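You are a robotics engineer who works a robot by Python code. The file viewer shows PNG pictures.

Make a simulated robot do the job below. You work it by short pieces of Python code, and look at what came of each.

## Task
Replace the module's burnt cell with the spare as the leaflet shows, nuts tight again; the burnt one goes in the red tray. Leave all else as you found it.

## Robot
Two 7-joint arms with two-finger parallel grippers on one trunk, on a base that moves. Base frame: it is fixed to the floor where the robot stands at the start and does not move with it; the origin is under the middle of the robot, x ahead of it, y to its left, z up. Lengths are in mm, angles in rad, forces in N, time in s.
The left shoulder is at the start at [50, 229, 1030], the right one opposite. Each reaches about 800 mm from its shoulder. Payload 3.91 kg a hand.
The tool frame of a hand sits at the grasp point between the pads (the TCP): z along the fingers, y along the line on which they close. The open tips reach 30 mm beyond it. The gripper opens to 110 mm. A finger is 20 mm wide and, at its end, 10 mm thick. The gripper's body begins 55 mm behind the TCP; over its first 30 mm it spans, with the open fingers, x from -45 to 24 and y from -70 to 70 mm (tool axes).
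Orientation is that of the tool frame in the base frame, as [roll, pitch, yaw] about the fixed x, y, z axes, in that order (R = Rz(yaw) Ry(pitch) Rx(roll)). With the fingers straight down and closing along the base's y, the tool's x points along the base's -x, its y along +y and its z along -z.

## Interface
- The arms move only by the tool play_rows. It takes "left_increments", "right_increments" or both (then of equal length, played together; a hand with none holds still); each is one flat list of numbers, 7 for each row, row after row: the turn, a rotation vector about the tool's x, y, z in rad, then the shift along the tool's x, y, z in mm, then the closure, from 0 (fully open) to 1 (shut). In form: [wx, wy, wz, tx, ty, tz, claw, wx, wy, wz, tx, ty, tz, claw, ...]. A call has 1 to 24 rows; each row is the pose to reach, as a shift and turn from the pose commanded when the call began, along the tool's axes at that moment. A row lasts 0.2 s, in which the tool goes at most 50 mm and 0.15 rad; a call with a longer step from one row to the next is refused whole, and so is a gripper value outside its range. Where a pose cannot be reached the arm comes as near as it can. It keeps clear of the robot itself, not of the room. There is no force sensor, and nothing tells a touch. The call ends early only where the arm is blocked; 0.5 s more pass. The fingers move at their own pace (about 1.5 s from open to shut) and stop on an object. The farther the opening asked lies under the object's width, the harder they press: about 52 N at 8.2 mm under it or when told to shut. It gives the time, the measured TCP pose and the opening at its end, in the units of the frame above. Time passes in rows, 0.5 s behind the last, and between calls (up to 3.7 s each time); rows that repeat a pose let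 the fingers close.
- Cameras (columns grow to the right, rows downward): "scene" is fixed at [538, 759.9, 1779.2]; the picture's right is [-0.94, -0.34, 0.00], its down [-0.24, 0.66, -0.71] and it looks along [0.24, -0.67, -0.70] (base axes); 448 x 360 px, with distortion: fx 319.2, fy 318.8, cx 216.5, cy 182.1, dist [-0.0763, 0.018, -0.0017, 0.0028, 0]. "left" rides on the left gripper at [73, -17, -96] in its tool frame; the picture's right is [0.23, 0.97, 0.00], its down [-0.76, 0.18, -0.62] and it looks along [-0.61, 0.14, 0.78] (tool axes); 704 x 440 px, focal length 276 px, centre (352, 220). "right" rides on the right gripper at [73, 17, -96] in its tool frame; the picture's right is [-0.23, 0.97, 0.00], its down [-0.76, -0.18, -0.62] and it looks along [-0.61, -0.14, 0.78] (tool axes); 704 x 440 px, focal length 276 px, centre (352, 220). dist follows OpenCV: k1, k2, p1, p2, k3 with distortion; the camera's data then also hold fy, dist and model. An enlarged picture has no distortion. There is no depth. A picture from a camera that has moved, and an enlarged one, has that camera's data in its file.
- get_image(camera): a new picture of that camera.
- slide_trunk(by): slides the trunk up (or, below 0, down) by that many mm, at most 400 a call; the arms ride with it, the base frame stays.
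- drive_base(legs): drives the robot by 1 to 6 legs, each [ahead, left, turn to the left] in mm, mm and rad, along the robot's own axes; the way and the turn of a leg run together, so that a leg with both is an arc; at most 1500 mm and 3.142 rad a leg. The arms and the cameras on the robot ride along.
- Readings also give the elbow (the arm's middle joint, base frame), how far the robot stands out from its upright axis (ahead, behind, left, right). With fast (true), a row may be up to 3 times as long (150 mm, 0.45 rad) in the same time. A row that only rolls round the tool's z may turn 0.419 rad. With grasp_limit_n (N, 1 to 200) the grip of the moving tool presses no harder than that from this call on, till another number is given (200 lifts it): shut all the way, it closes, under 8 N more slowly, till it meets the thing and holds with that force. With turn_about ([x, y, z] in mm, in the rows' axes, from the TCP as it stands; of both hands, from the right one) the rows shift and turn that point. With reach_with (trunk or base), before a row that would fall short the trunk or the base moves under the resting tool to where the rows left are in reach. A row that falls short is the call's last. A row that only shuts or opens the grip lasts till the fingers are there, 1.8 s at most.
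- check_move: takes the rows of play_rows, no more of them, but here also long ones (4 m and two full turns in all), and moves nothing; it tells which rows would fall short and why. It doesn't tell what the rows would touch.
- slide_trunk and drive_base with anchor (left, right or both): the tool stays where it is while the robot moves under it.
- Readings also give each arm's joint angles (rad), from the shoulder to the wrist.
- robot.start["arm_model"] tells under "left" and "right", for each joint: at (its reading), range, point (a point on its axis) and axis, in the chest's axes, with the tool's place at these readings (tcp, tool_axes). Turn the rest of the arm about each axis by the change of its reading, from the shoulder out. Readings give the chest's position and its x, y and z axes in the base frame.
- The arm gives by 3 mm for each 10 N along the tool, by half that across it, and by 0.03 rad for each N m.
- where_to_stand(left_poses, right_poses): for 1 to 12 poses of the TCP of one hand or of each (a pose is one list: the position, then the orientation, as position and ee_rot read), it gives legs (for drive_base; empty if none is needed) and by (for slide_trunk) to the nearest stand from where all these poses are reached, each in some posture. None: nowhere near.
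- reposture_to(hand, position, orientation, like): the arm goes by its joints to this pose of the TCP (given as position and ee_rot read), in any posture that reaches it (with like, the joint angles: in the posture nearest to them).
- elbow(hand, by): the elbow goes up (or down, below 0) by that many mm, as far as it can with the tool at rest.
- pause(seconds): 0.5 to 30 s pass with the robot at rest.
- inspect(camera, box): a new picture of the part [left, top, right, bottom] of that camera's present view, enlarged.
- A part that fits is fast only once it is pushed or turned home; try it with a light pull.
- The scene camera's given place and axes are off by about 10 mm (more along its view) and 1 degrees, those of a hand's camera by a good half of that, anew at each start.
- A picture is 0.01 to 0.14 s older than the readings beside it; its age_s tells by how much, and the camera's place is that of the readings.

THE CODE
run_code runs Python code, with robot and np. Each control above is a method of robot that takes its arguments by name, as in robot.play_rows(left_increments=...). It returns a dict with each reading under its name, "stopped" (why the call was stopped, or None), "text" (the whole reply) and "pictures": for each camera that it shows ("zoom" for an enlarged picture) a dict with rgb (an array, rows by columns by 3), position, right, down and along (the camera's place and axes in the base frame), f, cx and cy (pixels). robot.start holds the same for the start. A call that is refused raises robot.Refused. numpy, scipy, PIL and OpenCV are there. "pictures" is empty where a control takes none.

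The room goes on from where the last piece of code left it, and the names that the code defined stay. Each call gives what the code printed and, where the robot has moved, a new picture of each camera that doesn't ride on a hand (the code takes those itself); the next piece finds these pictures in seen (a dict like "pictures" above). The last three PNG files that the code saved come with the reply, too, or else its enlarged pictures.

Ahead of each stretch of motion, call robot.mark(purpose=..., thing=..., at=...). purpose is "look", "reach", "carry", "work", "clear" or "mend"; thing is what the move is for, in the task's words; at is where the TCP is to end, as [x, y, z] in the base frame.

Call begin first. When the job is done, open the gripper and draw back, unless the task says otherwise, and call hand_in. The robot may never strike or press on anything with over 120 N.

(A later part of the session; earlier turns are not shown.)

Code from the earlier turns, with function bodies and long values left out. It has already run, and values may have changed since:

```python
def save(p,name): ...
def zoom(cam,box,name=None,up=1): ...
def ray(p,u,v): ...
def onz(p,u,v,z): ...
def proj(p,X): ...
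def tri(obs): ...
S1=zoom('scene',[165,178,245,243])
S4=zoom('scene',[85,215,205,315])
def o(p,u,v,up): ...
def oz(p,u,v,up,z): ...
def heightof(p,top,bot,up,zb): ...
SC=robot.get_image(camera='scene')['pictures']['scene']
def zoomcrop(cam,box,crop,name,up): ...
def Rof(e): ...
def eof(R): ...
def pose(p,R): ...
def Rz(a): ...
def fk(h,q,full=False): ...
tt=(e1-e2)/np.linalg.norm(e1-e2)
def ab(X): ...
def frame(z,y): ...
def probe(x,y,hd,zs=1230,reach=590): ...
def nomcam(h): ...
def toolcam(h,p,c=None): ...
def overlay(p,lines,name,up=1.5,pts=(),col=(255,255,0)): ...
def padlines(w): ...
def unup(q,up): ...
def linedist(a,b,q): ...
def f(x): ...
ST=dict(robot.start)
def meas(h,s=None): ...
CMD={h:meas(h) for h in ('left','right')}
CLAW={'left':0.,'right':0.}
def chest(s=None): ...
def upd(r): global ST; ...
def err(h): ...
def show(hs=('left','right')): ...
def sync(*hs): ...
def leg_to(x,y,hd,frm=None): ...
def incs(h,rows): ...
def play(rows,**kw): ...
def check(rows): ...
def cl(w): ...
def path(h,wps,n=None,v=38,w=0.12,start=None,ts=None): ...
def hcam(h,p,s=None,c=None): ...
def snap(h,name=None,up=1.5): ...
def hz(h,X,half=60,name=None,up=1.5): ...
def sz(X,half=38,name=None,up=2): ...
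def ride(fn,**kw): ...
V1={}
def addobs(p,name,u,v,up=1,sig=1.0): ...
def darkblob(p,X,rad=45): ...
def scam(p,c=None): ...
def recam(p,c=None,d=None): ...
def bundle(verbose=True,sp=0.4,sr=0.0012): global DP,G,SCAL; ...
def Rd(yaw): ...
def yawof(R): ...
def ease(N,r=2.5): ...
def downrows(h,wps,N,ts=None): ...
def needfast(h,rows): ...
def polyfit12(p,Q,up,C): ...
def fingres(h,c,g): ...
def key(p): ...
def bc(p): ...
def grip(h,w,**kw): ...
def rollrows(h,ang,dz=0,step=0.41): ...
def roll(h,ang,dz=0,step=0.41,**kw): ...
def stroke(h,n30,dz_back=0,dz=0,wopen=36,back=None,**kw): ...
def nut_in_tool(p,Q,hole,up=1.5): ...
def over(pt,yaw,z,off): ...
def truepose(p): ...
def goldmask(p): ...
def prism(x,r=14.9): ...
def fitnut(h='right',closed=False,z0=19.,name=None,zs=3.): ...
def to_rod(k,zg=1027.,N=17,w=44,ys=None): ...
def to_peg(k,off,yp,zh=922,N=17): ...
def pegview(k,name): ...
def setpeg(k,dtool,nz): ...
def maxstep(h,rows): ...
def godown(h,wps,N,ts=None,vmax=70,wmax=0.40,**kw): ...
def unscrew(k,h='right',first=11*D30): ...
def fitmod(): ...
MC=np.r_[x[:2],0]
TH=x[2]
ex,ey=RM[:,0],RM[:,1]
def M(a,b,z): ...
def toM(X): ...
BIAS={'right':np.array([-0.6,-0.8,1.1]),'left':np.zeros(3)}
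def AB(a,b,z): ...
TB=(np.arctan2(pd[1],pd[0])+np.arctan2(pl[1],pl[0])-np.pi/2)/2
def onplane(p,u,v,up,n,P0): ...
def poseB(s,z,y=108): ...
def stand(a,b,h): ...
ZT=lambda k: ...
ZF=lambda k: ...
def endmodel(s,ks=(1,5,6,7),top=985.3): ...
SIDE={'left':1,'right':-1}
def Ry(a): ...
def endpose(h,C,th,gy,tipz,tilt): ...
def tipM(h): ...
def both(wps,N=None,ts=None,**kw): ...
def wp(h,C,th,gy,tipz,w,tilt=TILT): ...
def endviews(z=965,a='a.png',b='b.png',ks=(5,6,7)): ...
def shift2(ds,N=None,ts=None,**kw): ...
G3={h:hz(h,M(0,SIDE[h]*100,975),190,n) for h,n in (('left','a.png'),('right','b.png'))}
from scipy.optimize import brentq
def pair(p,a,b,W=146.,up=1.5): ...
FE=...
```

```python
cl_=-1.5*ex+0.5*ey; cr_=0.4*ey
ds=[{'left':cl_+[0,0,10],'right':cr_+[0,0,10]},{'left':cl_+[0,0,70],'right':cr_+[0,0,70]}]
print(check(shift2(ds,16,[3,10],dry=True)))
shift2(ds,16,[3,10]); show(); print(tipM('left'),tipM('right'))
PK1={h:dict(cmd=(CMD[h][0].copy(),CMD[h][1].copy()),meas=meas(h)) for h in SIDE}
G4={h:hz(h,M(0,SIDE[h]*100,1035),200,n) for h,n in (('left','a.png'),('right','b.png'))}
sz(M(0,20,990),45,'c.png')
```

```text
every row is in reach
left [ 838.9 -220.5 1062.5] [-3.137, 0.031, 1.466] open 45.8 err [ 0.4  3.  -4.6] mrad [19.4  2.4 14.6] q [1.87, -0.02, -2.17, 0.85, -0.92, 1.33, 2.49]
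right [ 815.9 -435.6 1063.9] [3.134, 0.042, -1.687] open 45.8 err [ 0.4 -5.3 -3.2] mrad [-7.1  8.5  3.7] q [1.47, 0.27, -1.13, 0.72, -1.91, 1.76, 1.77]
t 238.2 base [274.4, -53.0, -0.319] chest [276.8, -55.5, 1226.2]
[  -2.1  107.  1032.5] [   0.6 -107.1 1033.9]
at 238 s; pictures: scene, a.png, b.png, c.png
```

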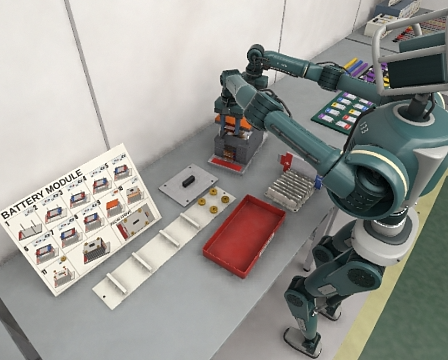

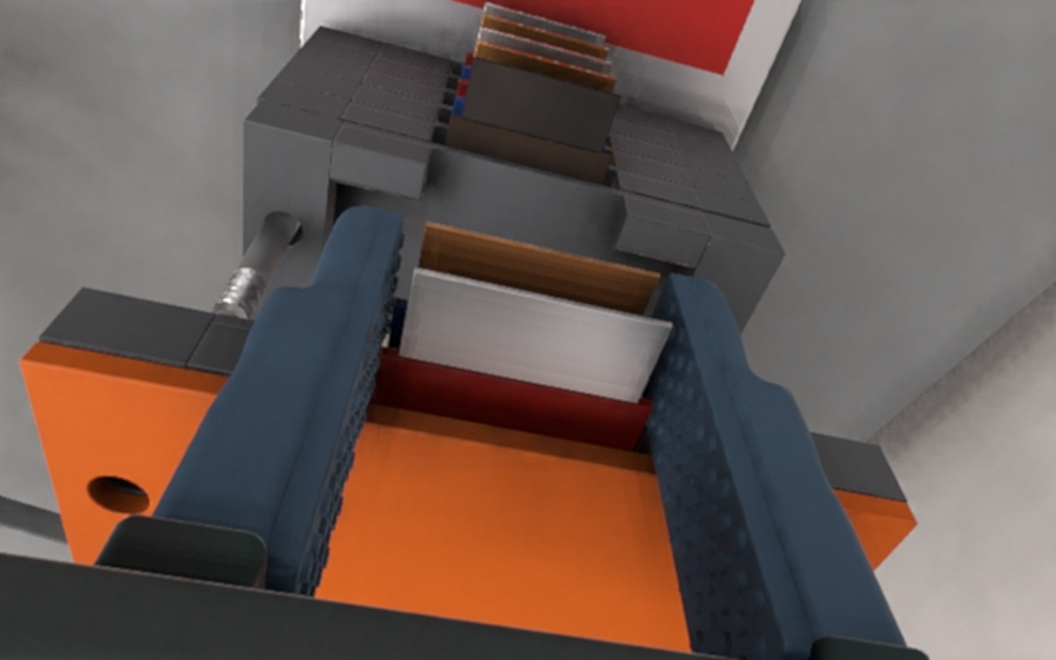

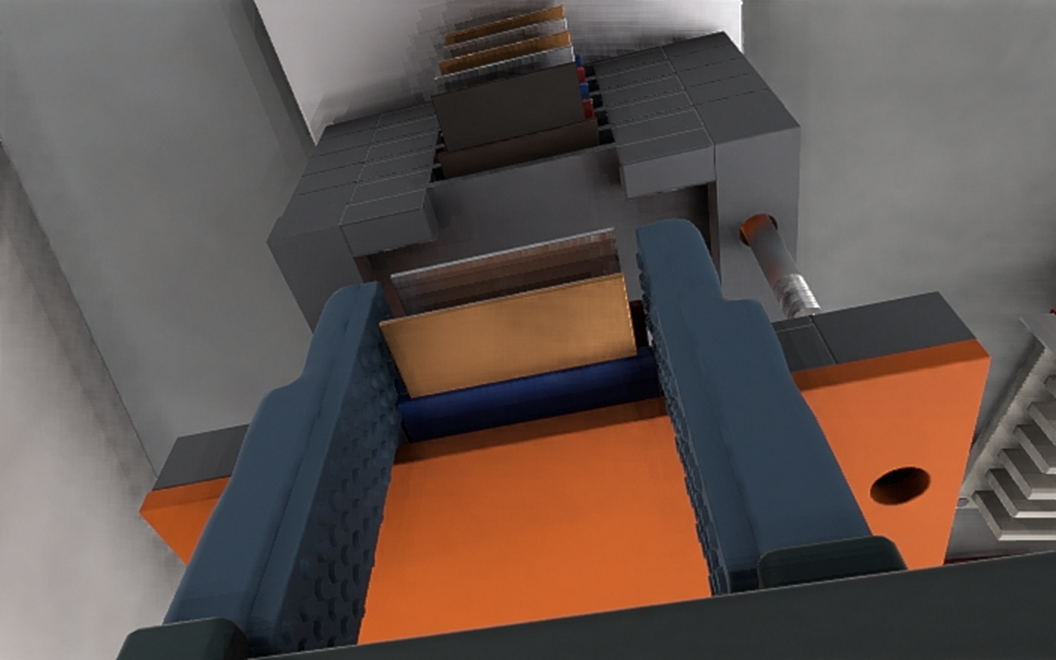

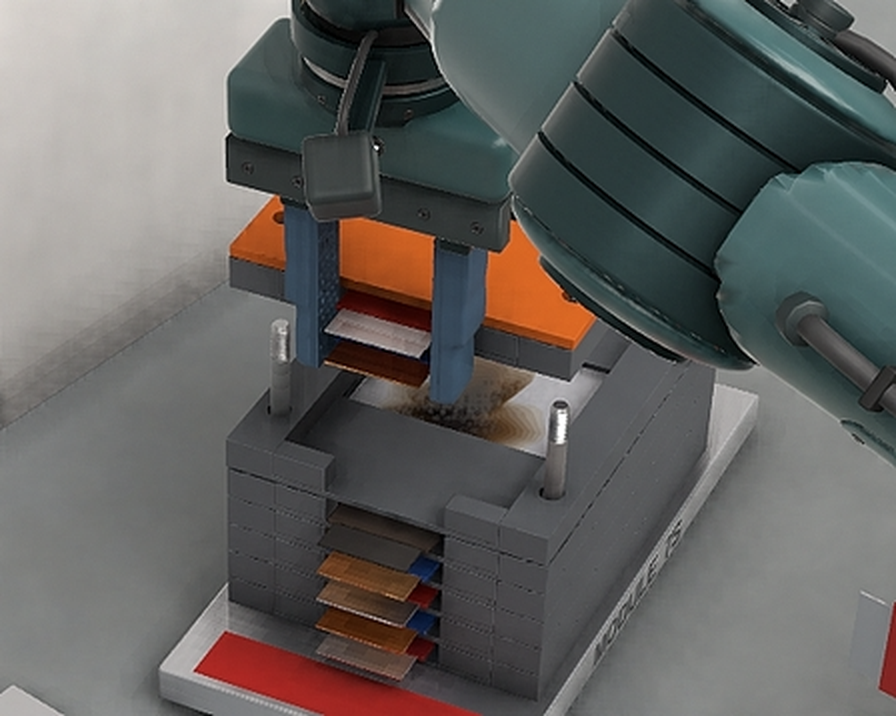

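```python
S1c=scam(S1); S4c=scam(S4)
X1,e=tri([o(S1c,376,538,2),o(bc(V1['board']),1027,514,1.5)]); print('ridge1 corner',X1,ab(X1),e)
zr=880.5
for z in (X1[2],):
    print([ab(oz(S1c,*q,2,z)) for q in [(173,395),(193,379),(395,521),(376,538)]])
    print([ab(oz(S4c,*q,2,z)) for q in [(556,112),(571,101),(698,201),(686,211)]])
print(heightof(S1c,(376,537),(377,570),2,864.4))
SCc=scam(SC)
print('leaflet foot',[ab(onz(SCc,*q,862)) for q in [(162,220),(55,297)]])
B=onz(SCc,162,220,862); oo,d=ray(SCc,123,144); t=((B-oo)@tt)/(d@tt); Tp=oo+t*d; print('leaflet top',ab(Tp),Tp[2])
FE4={'left':dict(f7b=((83,288),(881,446)),pad=((21,358),(916,522)),f6t=((245,117),(785,252)),f1=((321,27),(722,132))),
     'right':dict(f7b=((937,291),(177,438)),pad=((990,356),(139,508)),f6t=((801,127),(267,241)),f1=((723,31),(327,126)))}
for h in SIDE:
    X,R=meas(h)
    for k,(a,b) in FE4[h].items():
        A,B=pair(G4[h],a,b); print(h,k,toM(A),toM(B),'tool',R.T@((A+B)/2-X))
```

```text
ridge1 corner [830.5 138.4 874.8] [721.9 433.2] [1.4124943779772758, 1.4124943779774546]
[array([813.6, 435.2]), array([813.6, 426.2]), array([723.6, 424.4]), array([723.5, 433.2])]
[array([812.7, 535.9]), array([812.2, 526.5]), array([721.9, 525.6]), array([722.1, 533.4])]
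(array([830.2, 142.3, 864.4]), array([829.9, 142.1, 881.5]))
leaflet foot [array([849.5, 490.8]), array([869.7, 906.8])]
leaflet top [988.  490.8] 1134.5845356200512
left f7b [ -75.3   96.3 1044.9] [  70.7   97.7 1044.9] tool [-10.4  -0.5  17.9]
left pad [ -75.7   95.7 1063.4] [  70.3   97.3 1063.4] tool [-11.5  -1.   -0.5]
left f6t [-72.5  97.4 966.4] [ 73.5  96.3 966.4] tool [-8.1  2.8 96.3]
left f1 [-73.2  96.7 879.4] [ 72.8  96.8 879.4] tool [ -5.5   2.4 183.3]
right f7b [ -72.3  -97.5 1043.4] [  73.7  -96.5 1043.4] tool [-10.5  -0.   21. ]
right pad [ -72.1  -97.9 1062.1] [  73.9  -97.1 1062.1] tool [-10.7  -0.1   2.3]
right f6t [-72.1 -96.8 966.4] [ 73.9 -98.1 966.4] tool [-6.8 -0.8 97.9]
right f1 [-72.1 -96.5 878.1] [ 73.9 -96.8 878.1] tool [ -3.9  -1.5 186.1]
at 238 s; pictures: none, as the robot has not moved
```

```python
STAND_B=list(ST['robot x, y, heading'])
Pc=M(-0.9,-0.1,0); thp=TH+0.016
REST=AB(764,483,0); dth=TB-thp
rb=np.r_[STAND_B[:2],0]; nb=REST+Rz(dth)@(rb-Pc); sC=[nb[0],nb[1],STAND_B[2]+dth]; print(sC,ab(nb))
leg=leg_to(*sC); print(leg)
def arc(leg,frm,u):
    t=leg[2]*u; V=np.array([[np.sin(t),-(1-np.cos(t))],[1-np.cos(t),np.sin(t)]])/t if abs(t)>1e-6 else np.eye(2)
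    return np.r_[np.array(frm[:2])+Rz(frm[2])[:2,:2]@V@(np.array(leg[:2])*u),frm[2]+t]
for u in np.linspace(0,1,6):
    s=arc(leg,STAND_B,u); D=Rz(s[2]-STAND_B[2])
    print(ab(s),[ab(np.r_[s[:2],0]+D@(q-rb)) for q in (Pc,M(73,120,0),M(20,215,0))])
robot.mark(purpose='carry',thing='upper two cells with frame and pad',at=[float(v) for v in REST+Rz(TB)[:,1]*108+[0,0,910]])
r=ride(robot.drive_base,legs=[[leg[0]*0.985,leg[1]*0.985,leg[2]*0.98]]); show(); print(ab(ST['robot x, y, heading']))
G5={h:snap(h,n) for h,n in (('left','a.png'),('right','b.png'))}
```

```text
[np.float64(423.47560689259166), np.float64(576.0401307368439), np.float64(-0.576579218287466)] [182.9 691.2]
[-138.36258807854153, 633.3159728276664, -0.25757921828746605]
[274.7  51.3] [array([889.7,  -2. ]), array([930.8, 132.9]), array([855.5, 211.4])]
[243.2 177. ] [array([854.6,  92.1]), array([902.6, 224.7]), array([831.5, 307. ])]
[218.2 304.2] [array([824.4, 188. ]), array([879.2, 317.9]), array([812.4, 403.8])]
[199.8 432.5] [array([799.2, 285.2]), array([860.6, 412.2]), array([798.3, 501.3])]
[188.  561.6] [array([779.1, 383.7]), array([846.9, 507.3]), array([789.3, 599.5])]
[182.9 691.2] [array([764., 483.]), array([838.1, 603. ]), array([785.3, 698.1])]
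left [ 923.5  250.7 1062.3] [-3.14, 0.032, 1.207] open 45.8 err [ 1.2  2.8 -4.6] mrad [19.3 -2.6 14.6] q [1.87, -0.02, -2.17, 0.85, -0.92, 1.33, 2.48]
right [ 844.4   47.1 1064.6] [3.134, 0.043, -1.946] open 45.8 err [-0.9 -5.2 -3.2] mrad [-4.6 10.   3.7] q [1.47, 0.27, -1.13, 0.72, -1.91, 1.76, 1.77]
t 244.3 base [419.6, 553.7, -0.58] chest [421.0, 551.8, 1227.1]
[187.5 669. ]
at 244 s; pictures: scene, a.png, b.png
```

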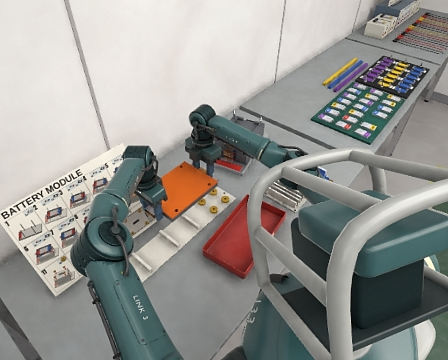

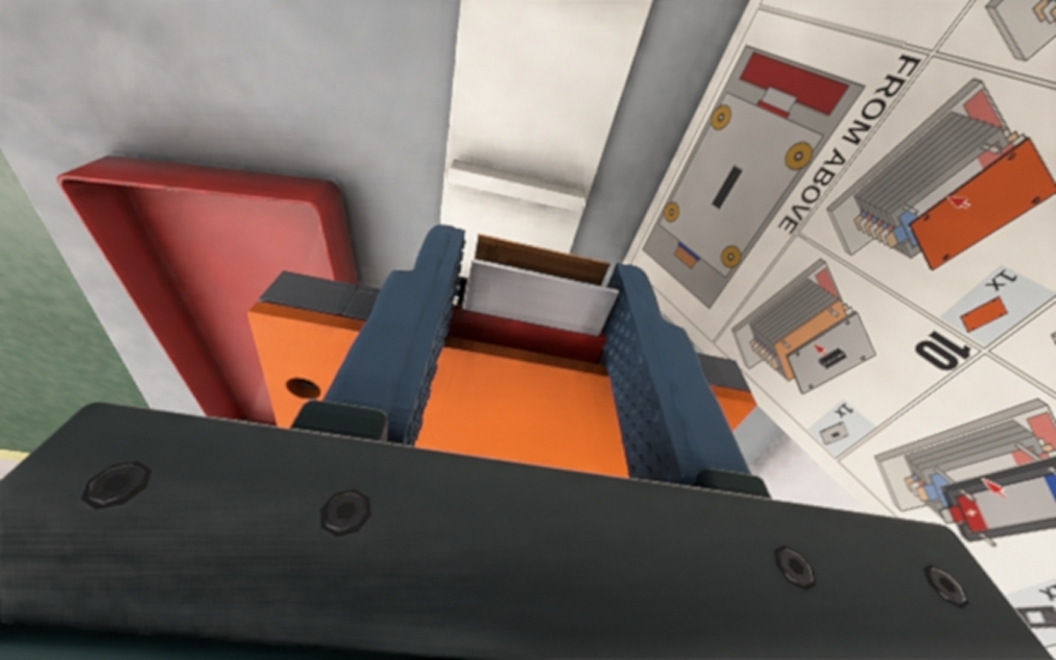

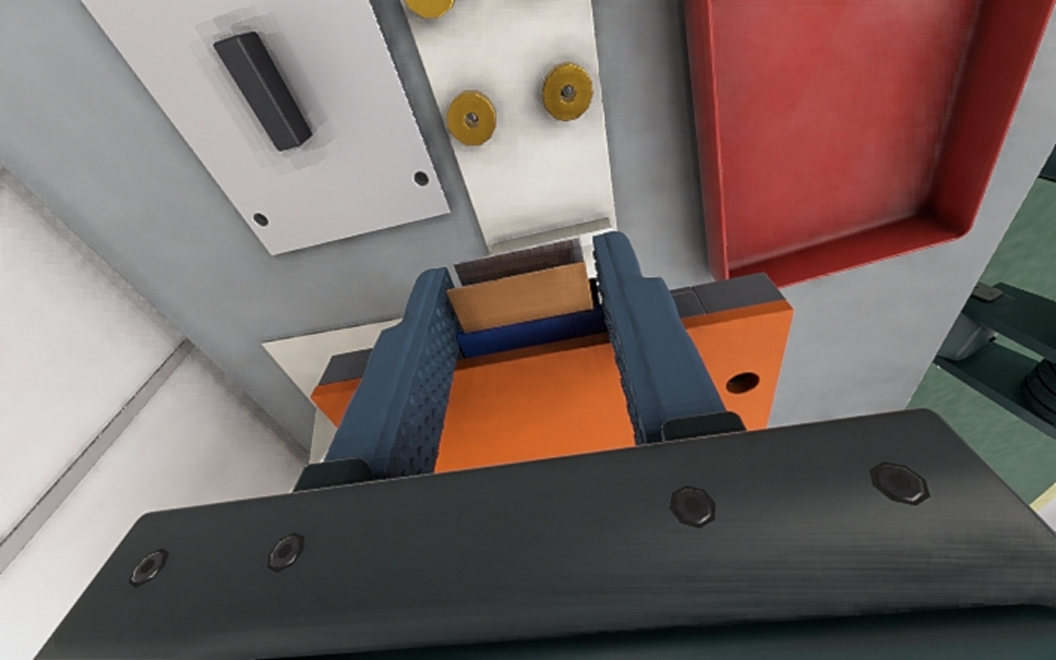

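```python
Hl=hz('left',AB(767,535,878),75,'a.png'); Hr=hz('right',AB(767,432,878),75,'b.png')
for q in [((725,282),(60,177)),]:
    pass
X,e=tri([o(G5['right'],724,283,1.5),o(G5['left'],338,186,1.5)]); print('tray far left top',X,ab(X),e)
X,e=tri([o(G5['right'],972,232,1.5),o(G5['left'],59,179,1.5)]); print('tray near left top',X,ab(X),e)
```

```text
tray far left top [779.7 234.7 871.8] [639.4 504.1] [4.734326340439103, 4.734326340439087]
tray near left top [626.5 268.9 898. ] [484.3 479.8] [1.467362259719098, 1.4673622597188745]
at 244 s; pictures: a.png, b.png
```

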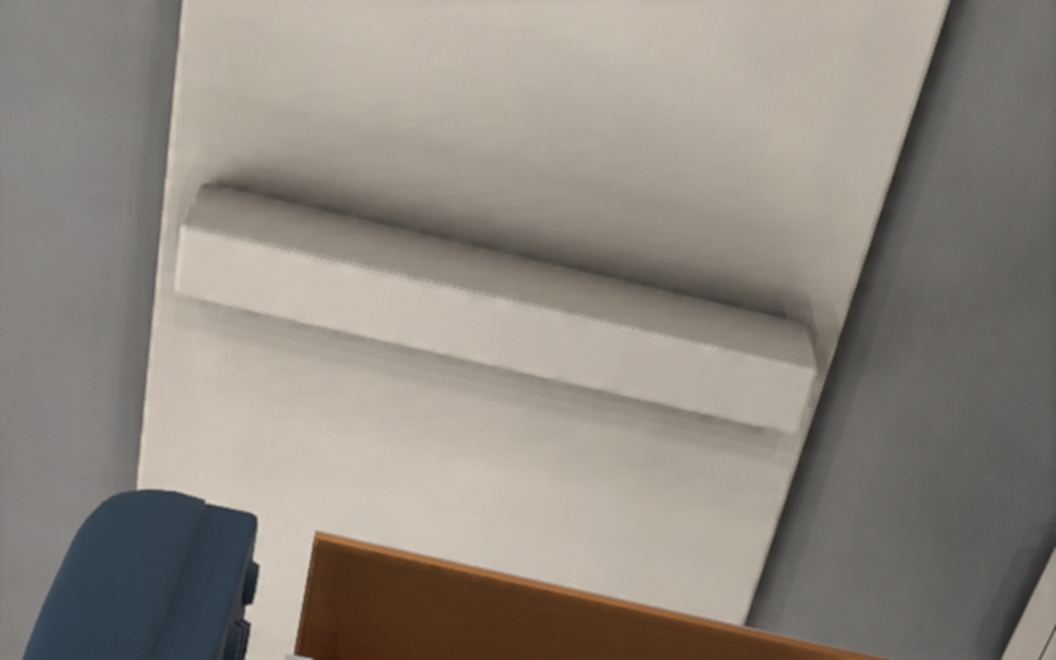

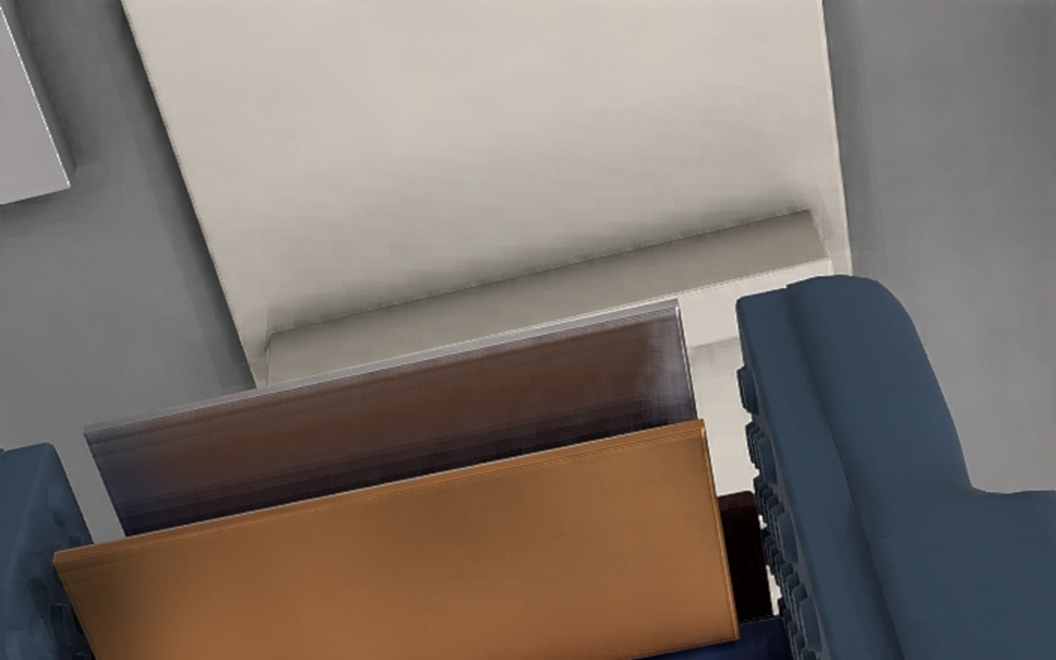

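```python
for p,t,b in [(Hl,(181,224),(203,184)),(Hl,(817,370),(808,323)),(Hr,(830,259),(810,209))]:
    B,T=heightof(p,t,b,1.5,864.4); print(ab(B),T[2])
print([ab(oz(Hl,*q,1.5,879.5)) for q in [(181,224),(817,370),(176,292),(797,433)]])
def tipW(h): X,R=meas(h); return X+30*R[:,2]
ctr=(tipW('left')+tipW('right'))/2; print(ab(ctr),ctr[2])
dxy=AB(766,483,0)-ctr*[1,1,0]; print(dxy)
ds=[dxy+[0,0,-75],dxy+[0,0,-143]]
print(check(shift2(ds,12,[5,5],dry=True)))
```

```text
[718.4 539.1] 881.2251481291999
[807.6 540.7] 881.4195811623788
[720.2 429. ] 881.4418283321992
[array([717.8, 538.5]), array([807.9, 540. ]), array([718.2, 529. ]), array([808.1, 530.3])]
[767.7 462.7] 1033.4719956835715
[ 5.8 19.6  0. ]
every row is in reach
at 244 s; pictures: scene
```

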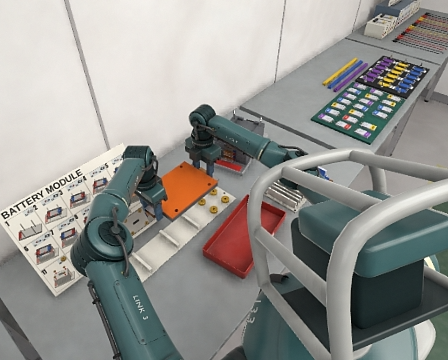

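```python
dxy=AB(764,484,0)-ctr*[1,1,0]
shift2([dxy+[0,0,-75],dxy+[0,0,-140],dxy+[0,0,-155]],17,[5,5,3]); show(); print([ (ab(tipW(h)),tipW(h)[2]) for h in SIDE],ST['left_elbow'],ST['right_elbow'])
G6={h:snap(h,n) for h,n in (('left','a.png'),('right','b.png'))}
sz(REST+[0,0,890],45,'c.png')
```

```text
left [926.9 271.7 912.4] [3.141, 0.038, 1.205] open 45.8 err [0.3 2.6 0.5] mrad [12.9 -2.5 12.7] q [1.61, 0.02, -2.22, 0.87, -1.06, 1.09, 2.5]
right [848.5  69.8 912.8] [3.134, 0.041, -1.946] open 45.8 err [-1.2 -3.8  0. ] mrad [-6.5 10.7  3.7] q [1.25, 0.22, -1.2, 0.66, -1.96, 1.5, 1.76]
t 247.7 base [419.7, 553.8, -0.58] chest [421.1, 553.0, 1224.8]
[(array([762.9, 591.3]), np.float64(882.421662658476)), (array([763.7, 377.1]), np.float64(882.8260754629737))] [841.1, 537.5, 1224.2] [556.2, 130.7, 1131.3]
at 248 s; pictures: scene, a.png, b.png, c.png
```

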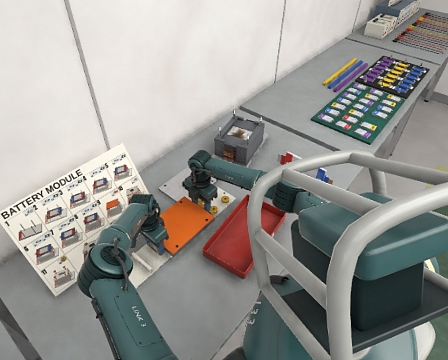

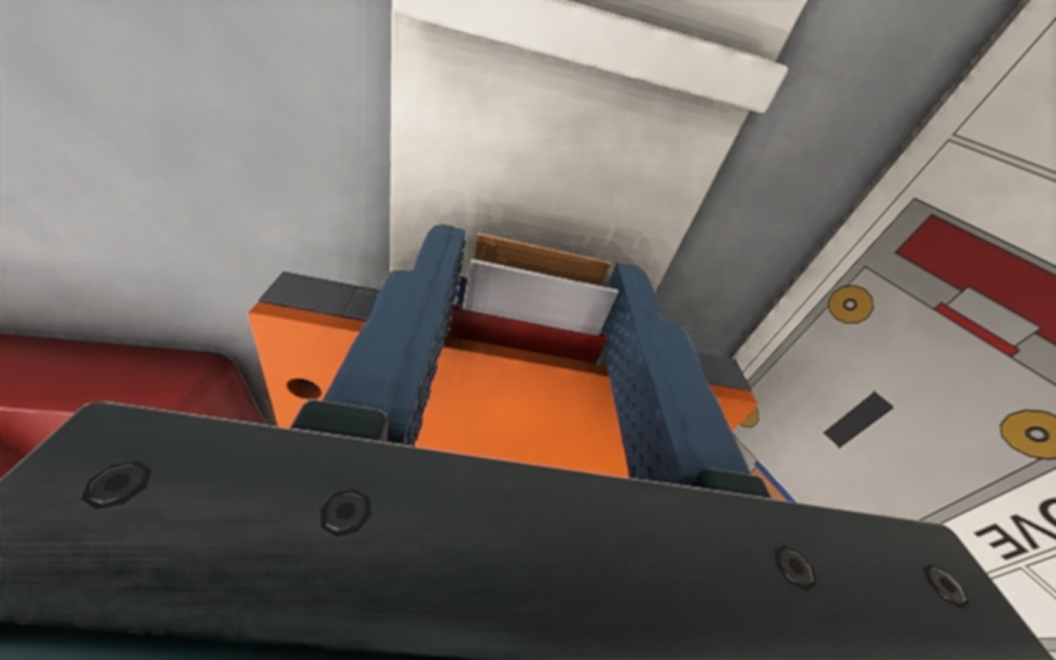

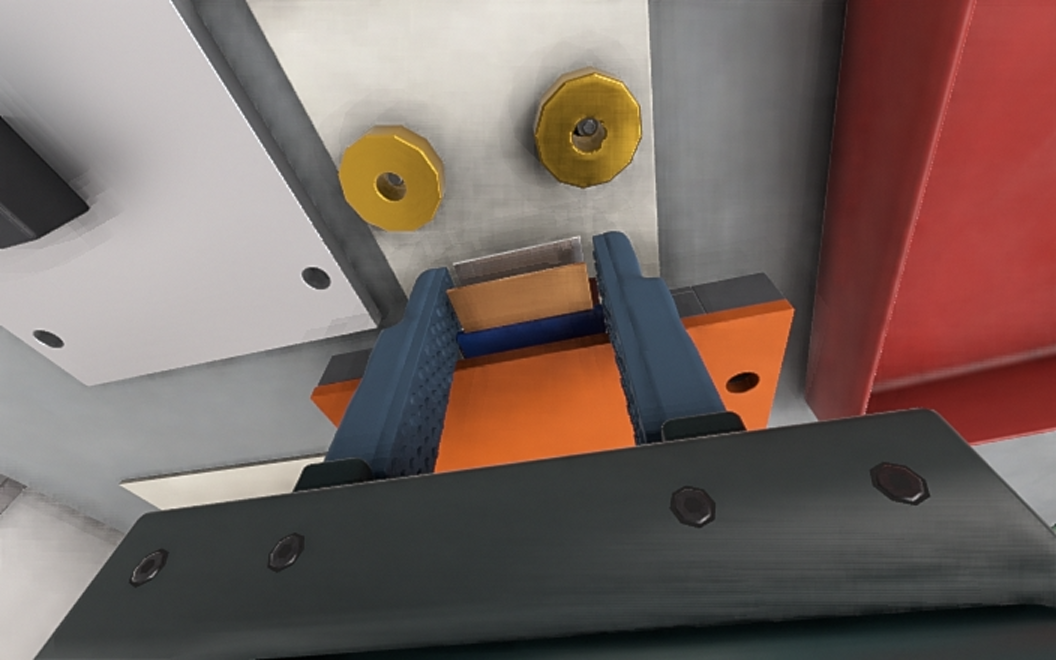

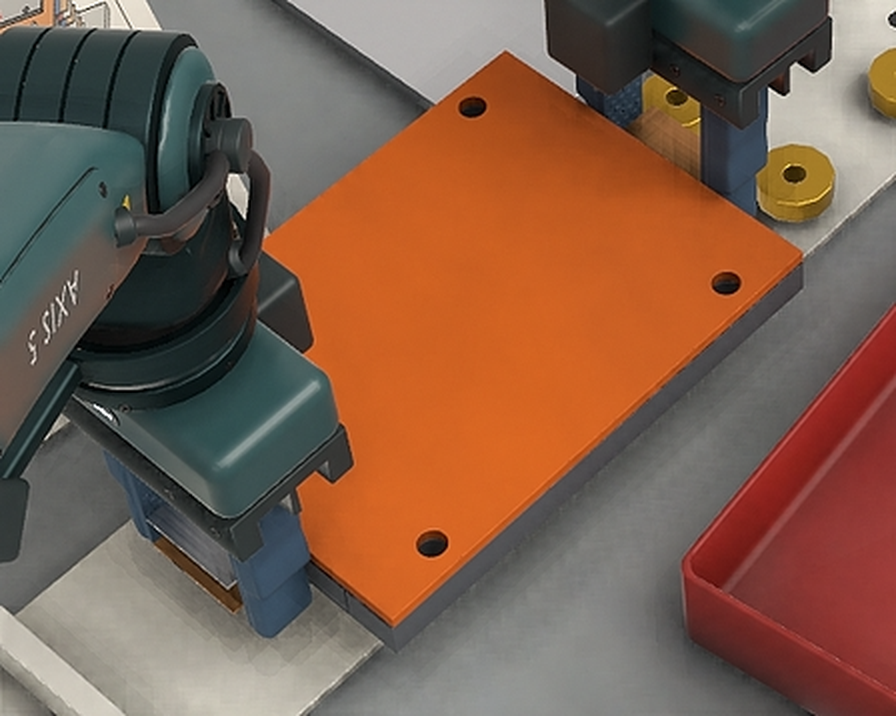

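```python
STAND_C=list(ST['robot x, y, heading'])
PK2={h:dict(cmd=(CMD[h][0].copy(),CMD[h][1].copy()),meas=meas(h),claw=CLAW[h]) for h in SIDE}
by=Rz(TB)[:,1]
robot.mark(purpose='clear',thing='upper two cells with frame and pad',at=[927,272,1075])
rows={h:[(CMD[h][0]+SIDE[h]*by*1.3,CMD[h][1],1.0),(CMD[h][0]+SIDE[h]*by*2.5,CMD[h][1],1.0),(CMD[h][0]+SIDE[h]*by*2.5,CMD[h][1],cl(58))] for h in SIDE}
play(rows); show()
G7={h:hz(h,REST+SIDE[h]*by*100+[0,0,900],200,n) for h,n in (('left','a.png'),('right','b.png'))}
shift2([{h:SIDE[h]*by*4+[0,0,12] for h in SIDE},{h:SIDE[h]*by*4+[0,0,160] for h in SIDE}],8,[1.5,4.5]); show()
sz(REST+[0,0,890],45,'c.png')
```

```text
left [926.1 273.7 911.2] [-3.139, 0.05, 1.201] open 57.7 err [-1.4  2.2 -0.7] mrad [2.9 4.9 8.5] q [1.61, 0.03, -2.21, 0.89, -1.06, 1.08, 2.5]
right [849.   69.  913.4] [3.142, 0.049, -1.942] open 58.0 err [ 0.2 -2.2  0.6] mrad [-2.   0.4  7.3] q [1.25, 0.22, -1.19, 0.66, -1.95, 1.49, 1.76]
t 248.8 base [419.7, 553.8, -0.58] chest [421.1, 553.3, 1224.7]
left [ 928.   277.3 1074.4] [-3.139, 0.054, 1.197] open 57.7 err [-0.9  2.1  2.5] mrad [-0.8  6.3  4.5] q [1.9, 0.1, -2.11, 1.01, -0.98, 1.32, 2.52]
right [ 848.8   67.  1073.4] [3.14, 0.053, -1.947] open 58.0 err [ 1.4 -0.5  0.6] mrad [2.4 0.7 2.4] q [1.48, 0.27, -1.14, 0.78, -1.87, 1.78, 1.83]
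t 251.4 base [419.7, 553.8, -0.58] chest [421.1, 553.3, 1224.7]
at 251 s; pictures: scene, a.png, b.png, c.png
```

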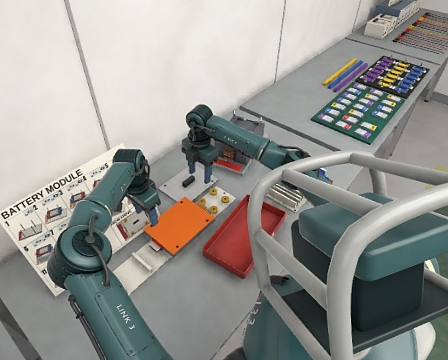

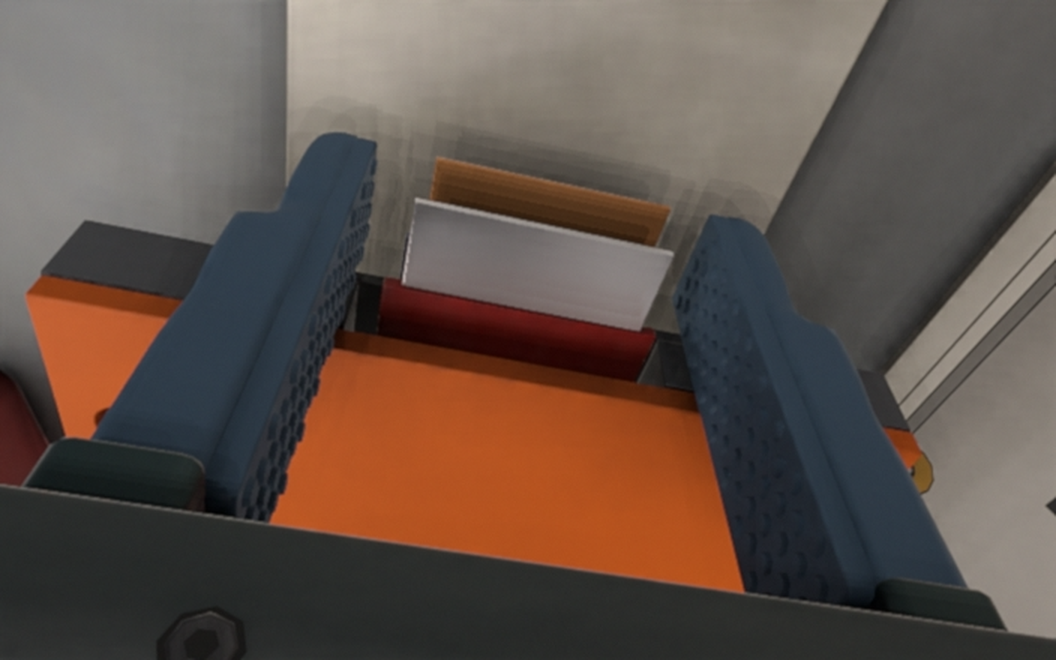

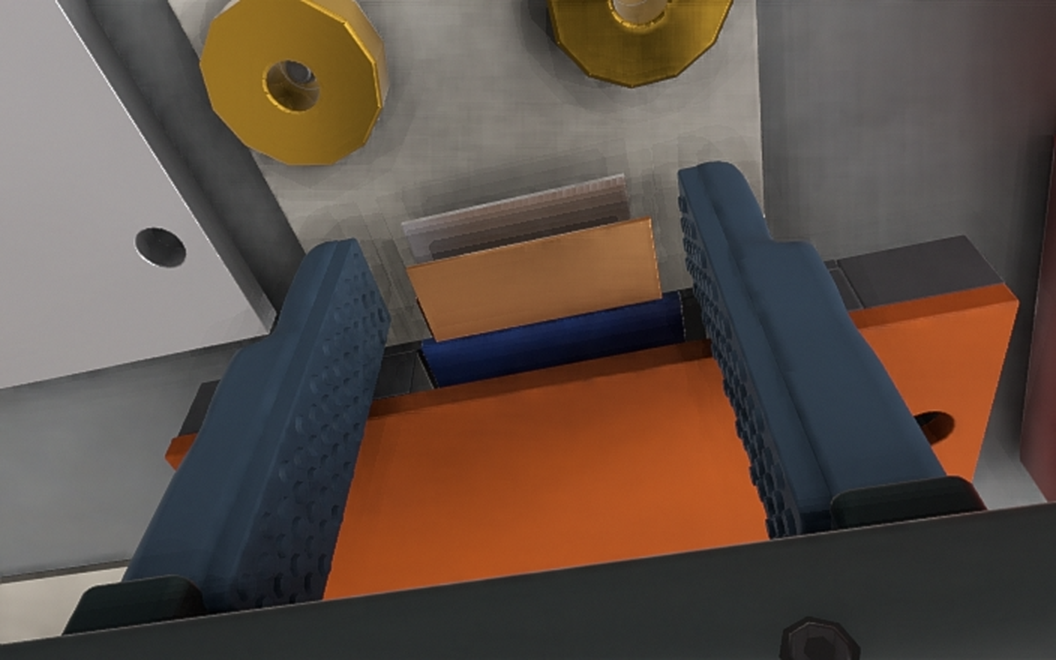

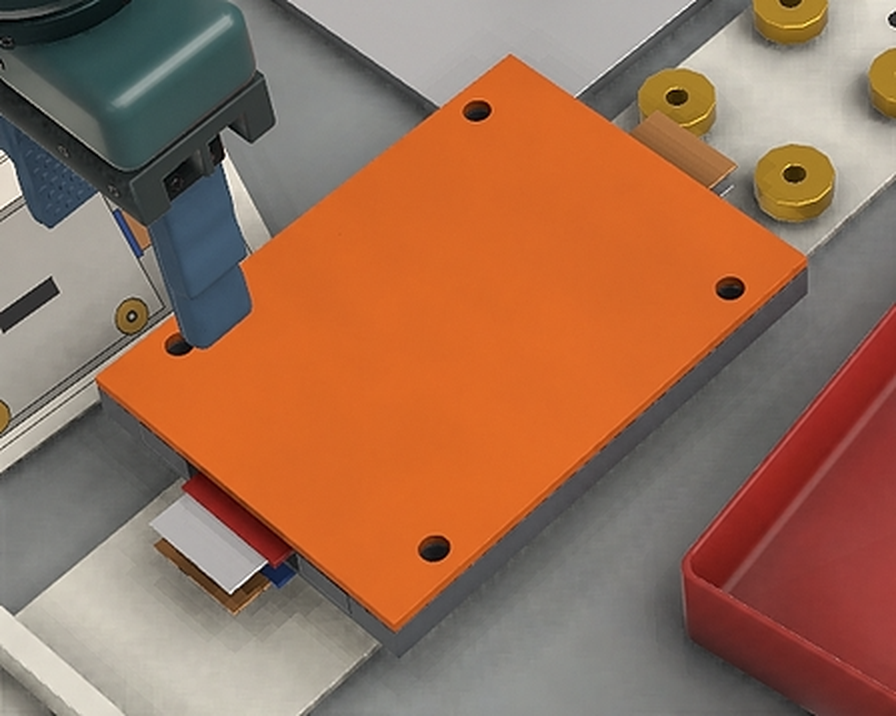

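```python
robot.mark(purpose='reach',thing='empty sixth frame',at=list(M(-62,0,984)))
sB=stand(280,42,0.07)
r=ride(robot.drive_base,legs=[leg_to(*sB)]); show(); print(ab(ST['robot x, y, heading']))
J0={h:snap(h,n) for h,n in (('left','a.png'),('right','b.png'))}
sz(M(0,0,960),38,'c.png')
```

```text
left [ 841.9 -189.2 1073.5] [-3.139, 0.053, 1.473] open 57.7 err [-1.5  1.8  2.5] mrad [-2.5  5.9  4.5] q [1.9, 0.1, -2.11, 1.01, -0.98, 1.32, 2.52]
right [ 822.9 -413.8 1073.7] [-3.142, 0.053, -1.669] open 58.0 err [ 1.5 -0.1  0.6] mrad [2.1 1.4 2.4] q [1.48, 0.27, -1.14, 0.78, -1.87, 1.78, 1.83]
t 257.3 base [279.2, -62.2, -0.302] chest [279.6, -61.0, 1223.4]
[282.6  44.4]
at 257 s; pictures: scene, a.png, b.png, c.png
```

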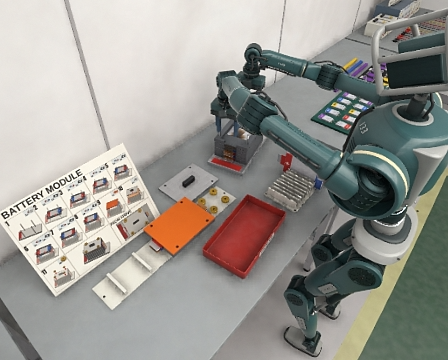

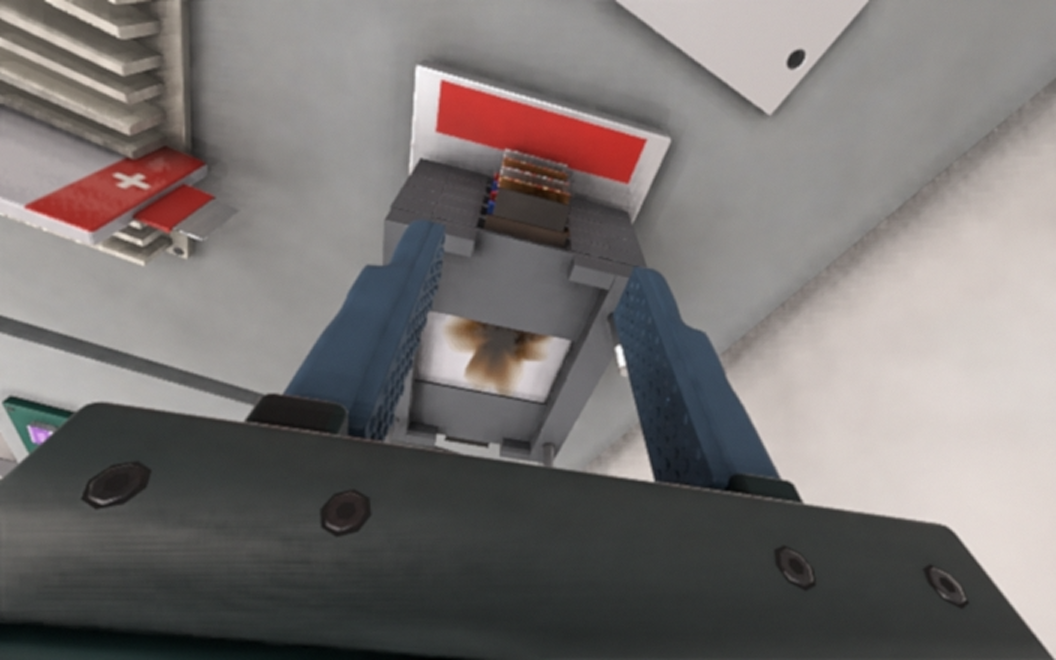

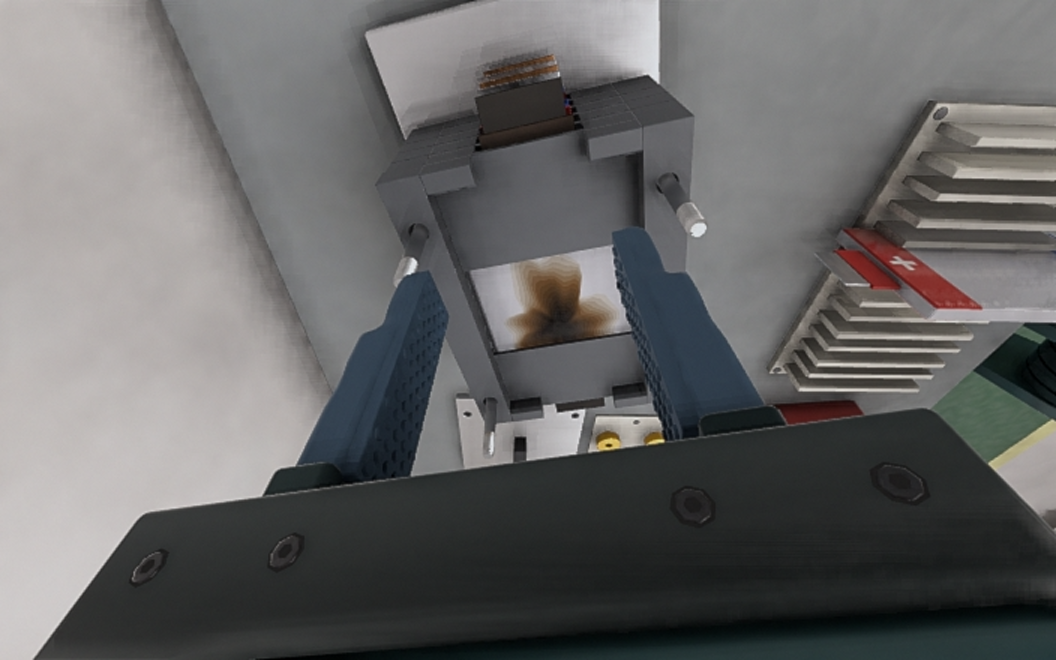

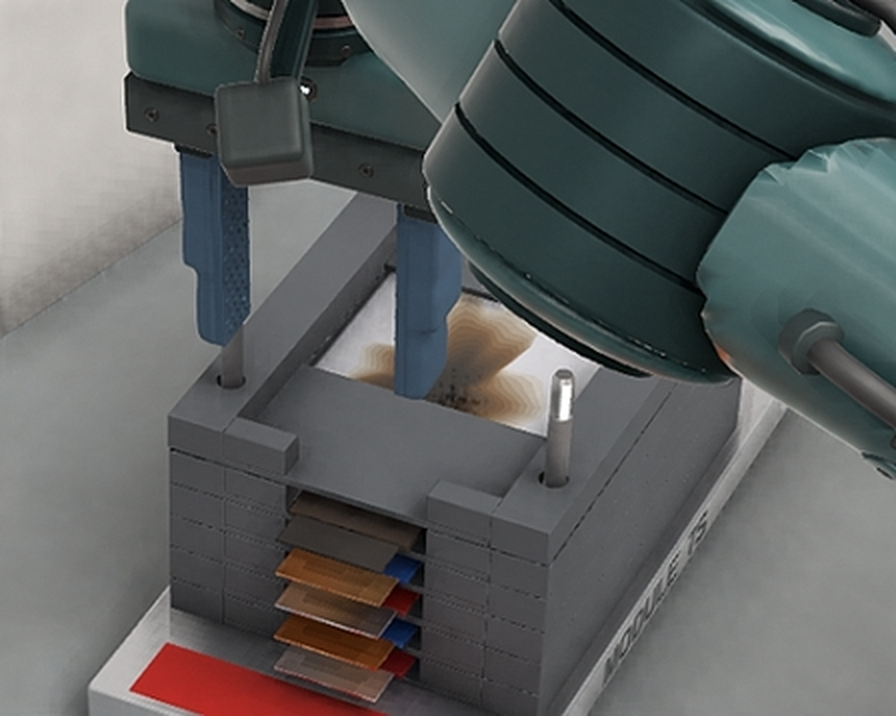

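```python
STAND_B=list(ST['robot x, y, heading'])
K1=hz('right',M(0,-75,960),130,'a.png'); K2=hz('right',M(0,30,960),100,'b.png')
p=J0['right']
print('top',[toM(oz(p,*q,1.5,966.4)) for q in [(694,115),(376,184),(644,150),(590,160),(474,186),(428,195)]])
print('window',[toM(oz(p,*q,1.5,954.5)) for q in [(467,271),(612,245),(497,354),(632,333)]])
def railpose(lean,y0=0,tipz=954.5,x0=-62):
    R=Rd(TH-np.pi/2)@Ry(-lean)
    tip=M(x0,y0,tipz+10*np.sin(lean)); return tip-30*R[:,2],R
for lean in (0,0.1,0.2):
    p,R=railpose(lean)
    print(lean,check({'left':[(p+[0,0,70],R,0.6),(p,R,0.6)]}))
    c,Rc=chest(); sh=c+Rc@[50,229,0]; print(np.linalg.norm(p-190*R[:,2]-sh))
```

```text
top [array([-72.1, -98. , 966.4]), array([ 73.2, -98.6, 966.4]), array([-50.9, -87.8, 966.4]), array([-26.6, -88.5, 966.4]), array([ 28.5, -88. , 966.4]), array([ 51.3, -88.3, 966.4])]
window [array([ 49.6, -35.5, 954.5]), array([-34.7, -34.8, 954.5]), array([ 49.9,  34.5, 954.5]), array([-42.9,  34.9, 954.5])]
0 every row is in reach
595.5186090028375
0.1 every row is in reach
580.4066260460354
0.2 every row is in reach
566.0829686011368
at 257 s; pictures: scene, a.png, b.png
```

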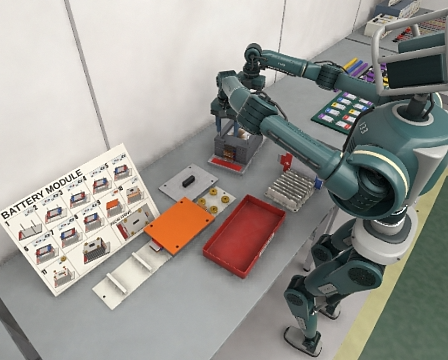

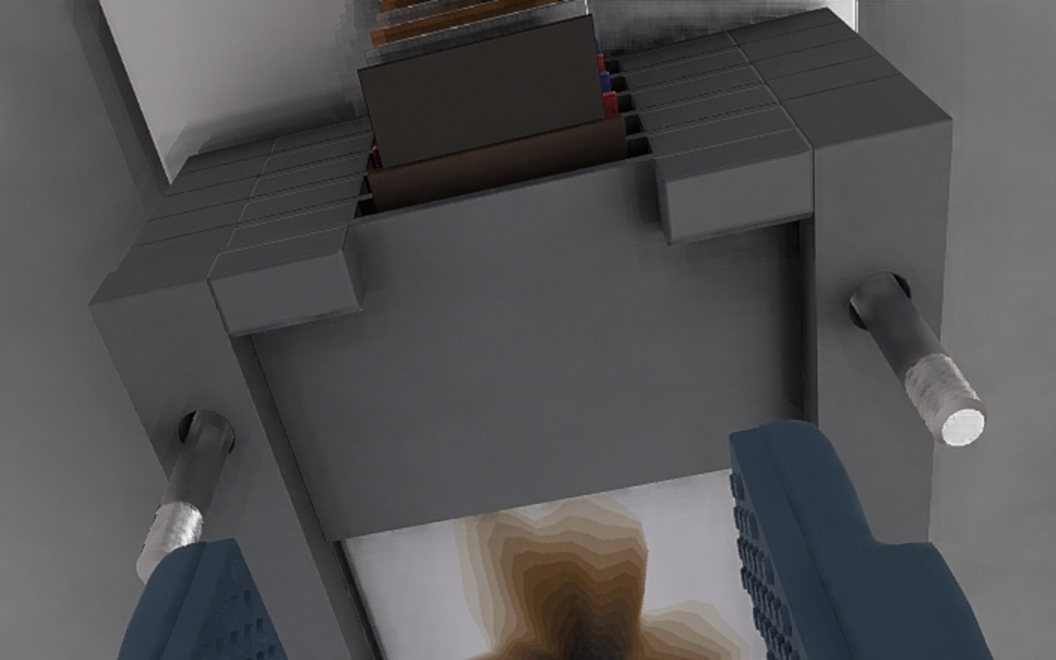

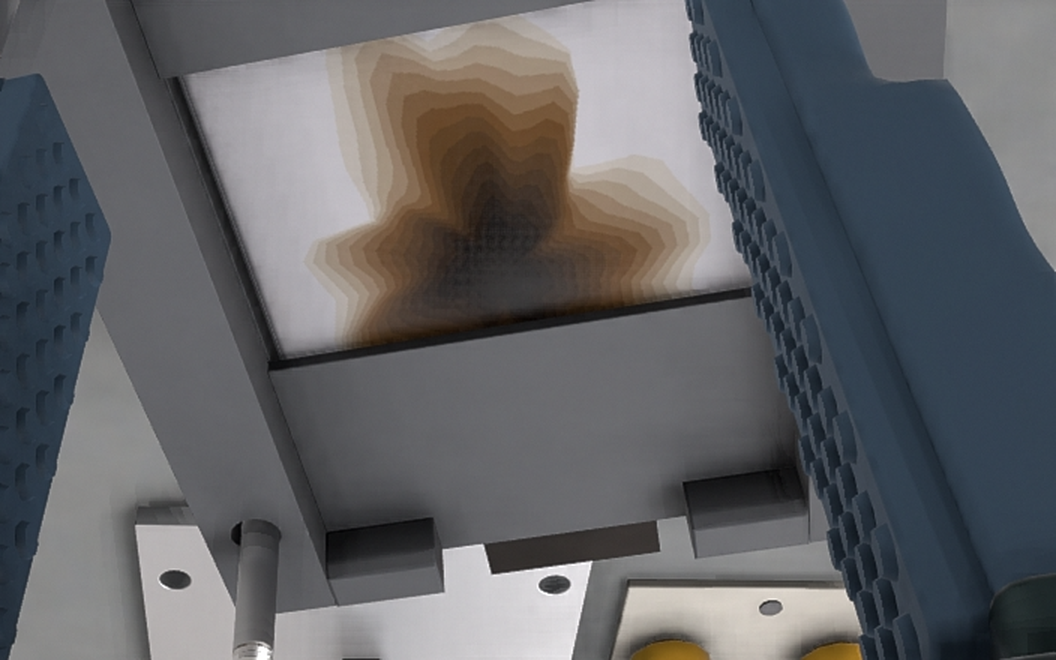

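```python
BIAS['left']=np.array([-0.5,1.5,1.5]); BIAS['right']=np.array([0.7,-1.,1.0])
LEAN=0.1
p,R=railpose(LEAN,-0.5,954.5); p=p-BIAS['left']
pr,Rr=endpose('right',MC,TH,135,1040,0.0)
W={'left':[(p+ey*25+[0,0,75],R,cl(44)),(p+[0,0,45],R,cl(42)),(p,R,cl(40))],
   'right':[(pr+ey*10,Rr,cl(60)),(pr,Rr,cl(60)),(pr,Rr,cl(60))]}
rows=both(W,12,[4,2,3],dry=True); print(check(rows))
both(W,12,[4,2,3]); show(); print(tipM('left'))
K3=snap('left'); overlay(K3,[[M(-73,97,966.4),M(-73,-97,966.4),M(-51,-97,966.4),M(-51,97,966.4)]],'a.png',col=(0,255,255))
K4=hz('left',M(-62,0,960),100); overlay(K4,[[M(-73,97,966.4),M(-73,-97,966.4),M(-51,-97,966.4),M(-51,97,966.4)]],'b.png',col=(0,255,255))
K5=hz('right',M(-62,0,960),100,'c.png')
```

```text
every row is in reach
left [ 766.7 -320.3  985.2] [-3.138, 0.099, 1.457] open 40.3 err [-0.5 -0.7  1.4] mrad [1.4 3.4 5.4] q [1.69, -0.26, -2.11, 0.75, -1.01, 1.2, 2.64]
right [ 813.3 -463.1 1070.2] [3.141, 0.002, -1.686] open 58.9 err [ 1.4 -1.1  0.2] mrad [2.1 0.4 4.3] q [1.49, 0.34, -1.17, 0.76, -1.9, 1.77, 1.75]
t 259.9 base [279.2, -62.3, -0.302] chest [278.8, -62.5, 1224.1]
[-61.8  -2.7 955.3]
at 260 s; pictures: scene, a.png, b.png, c.png
```

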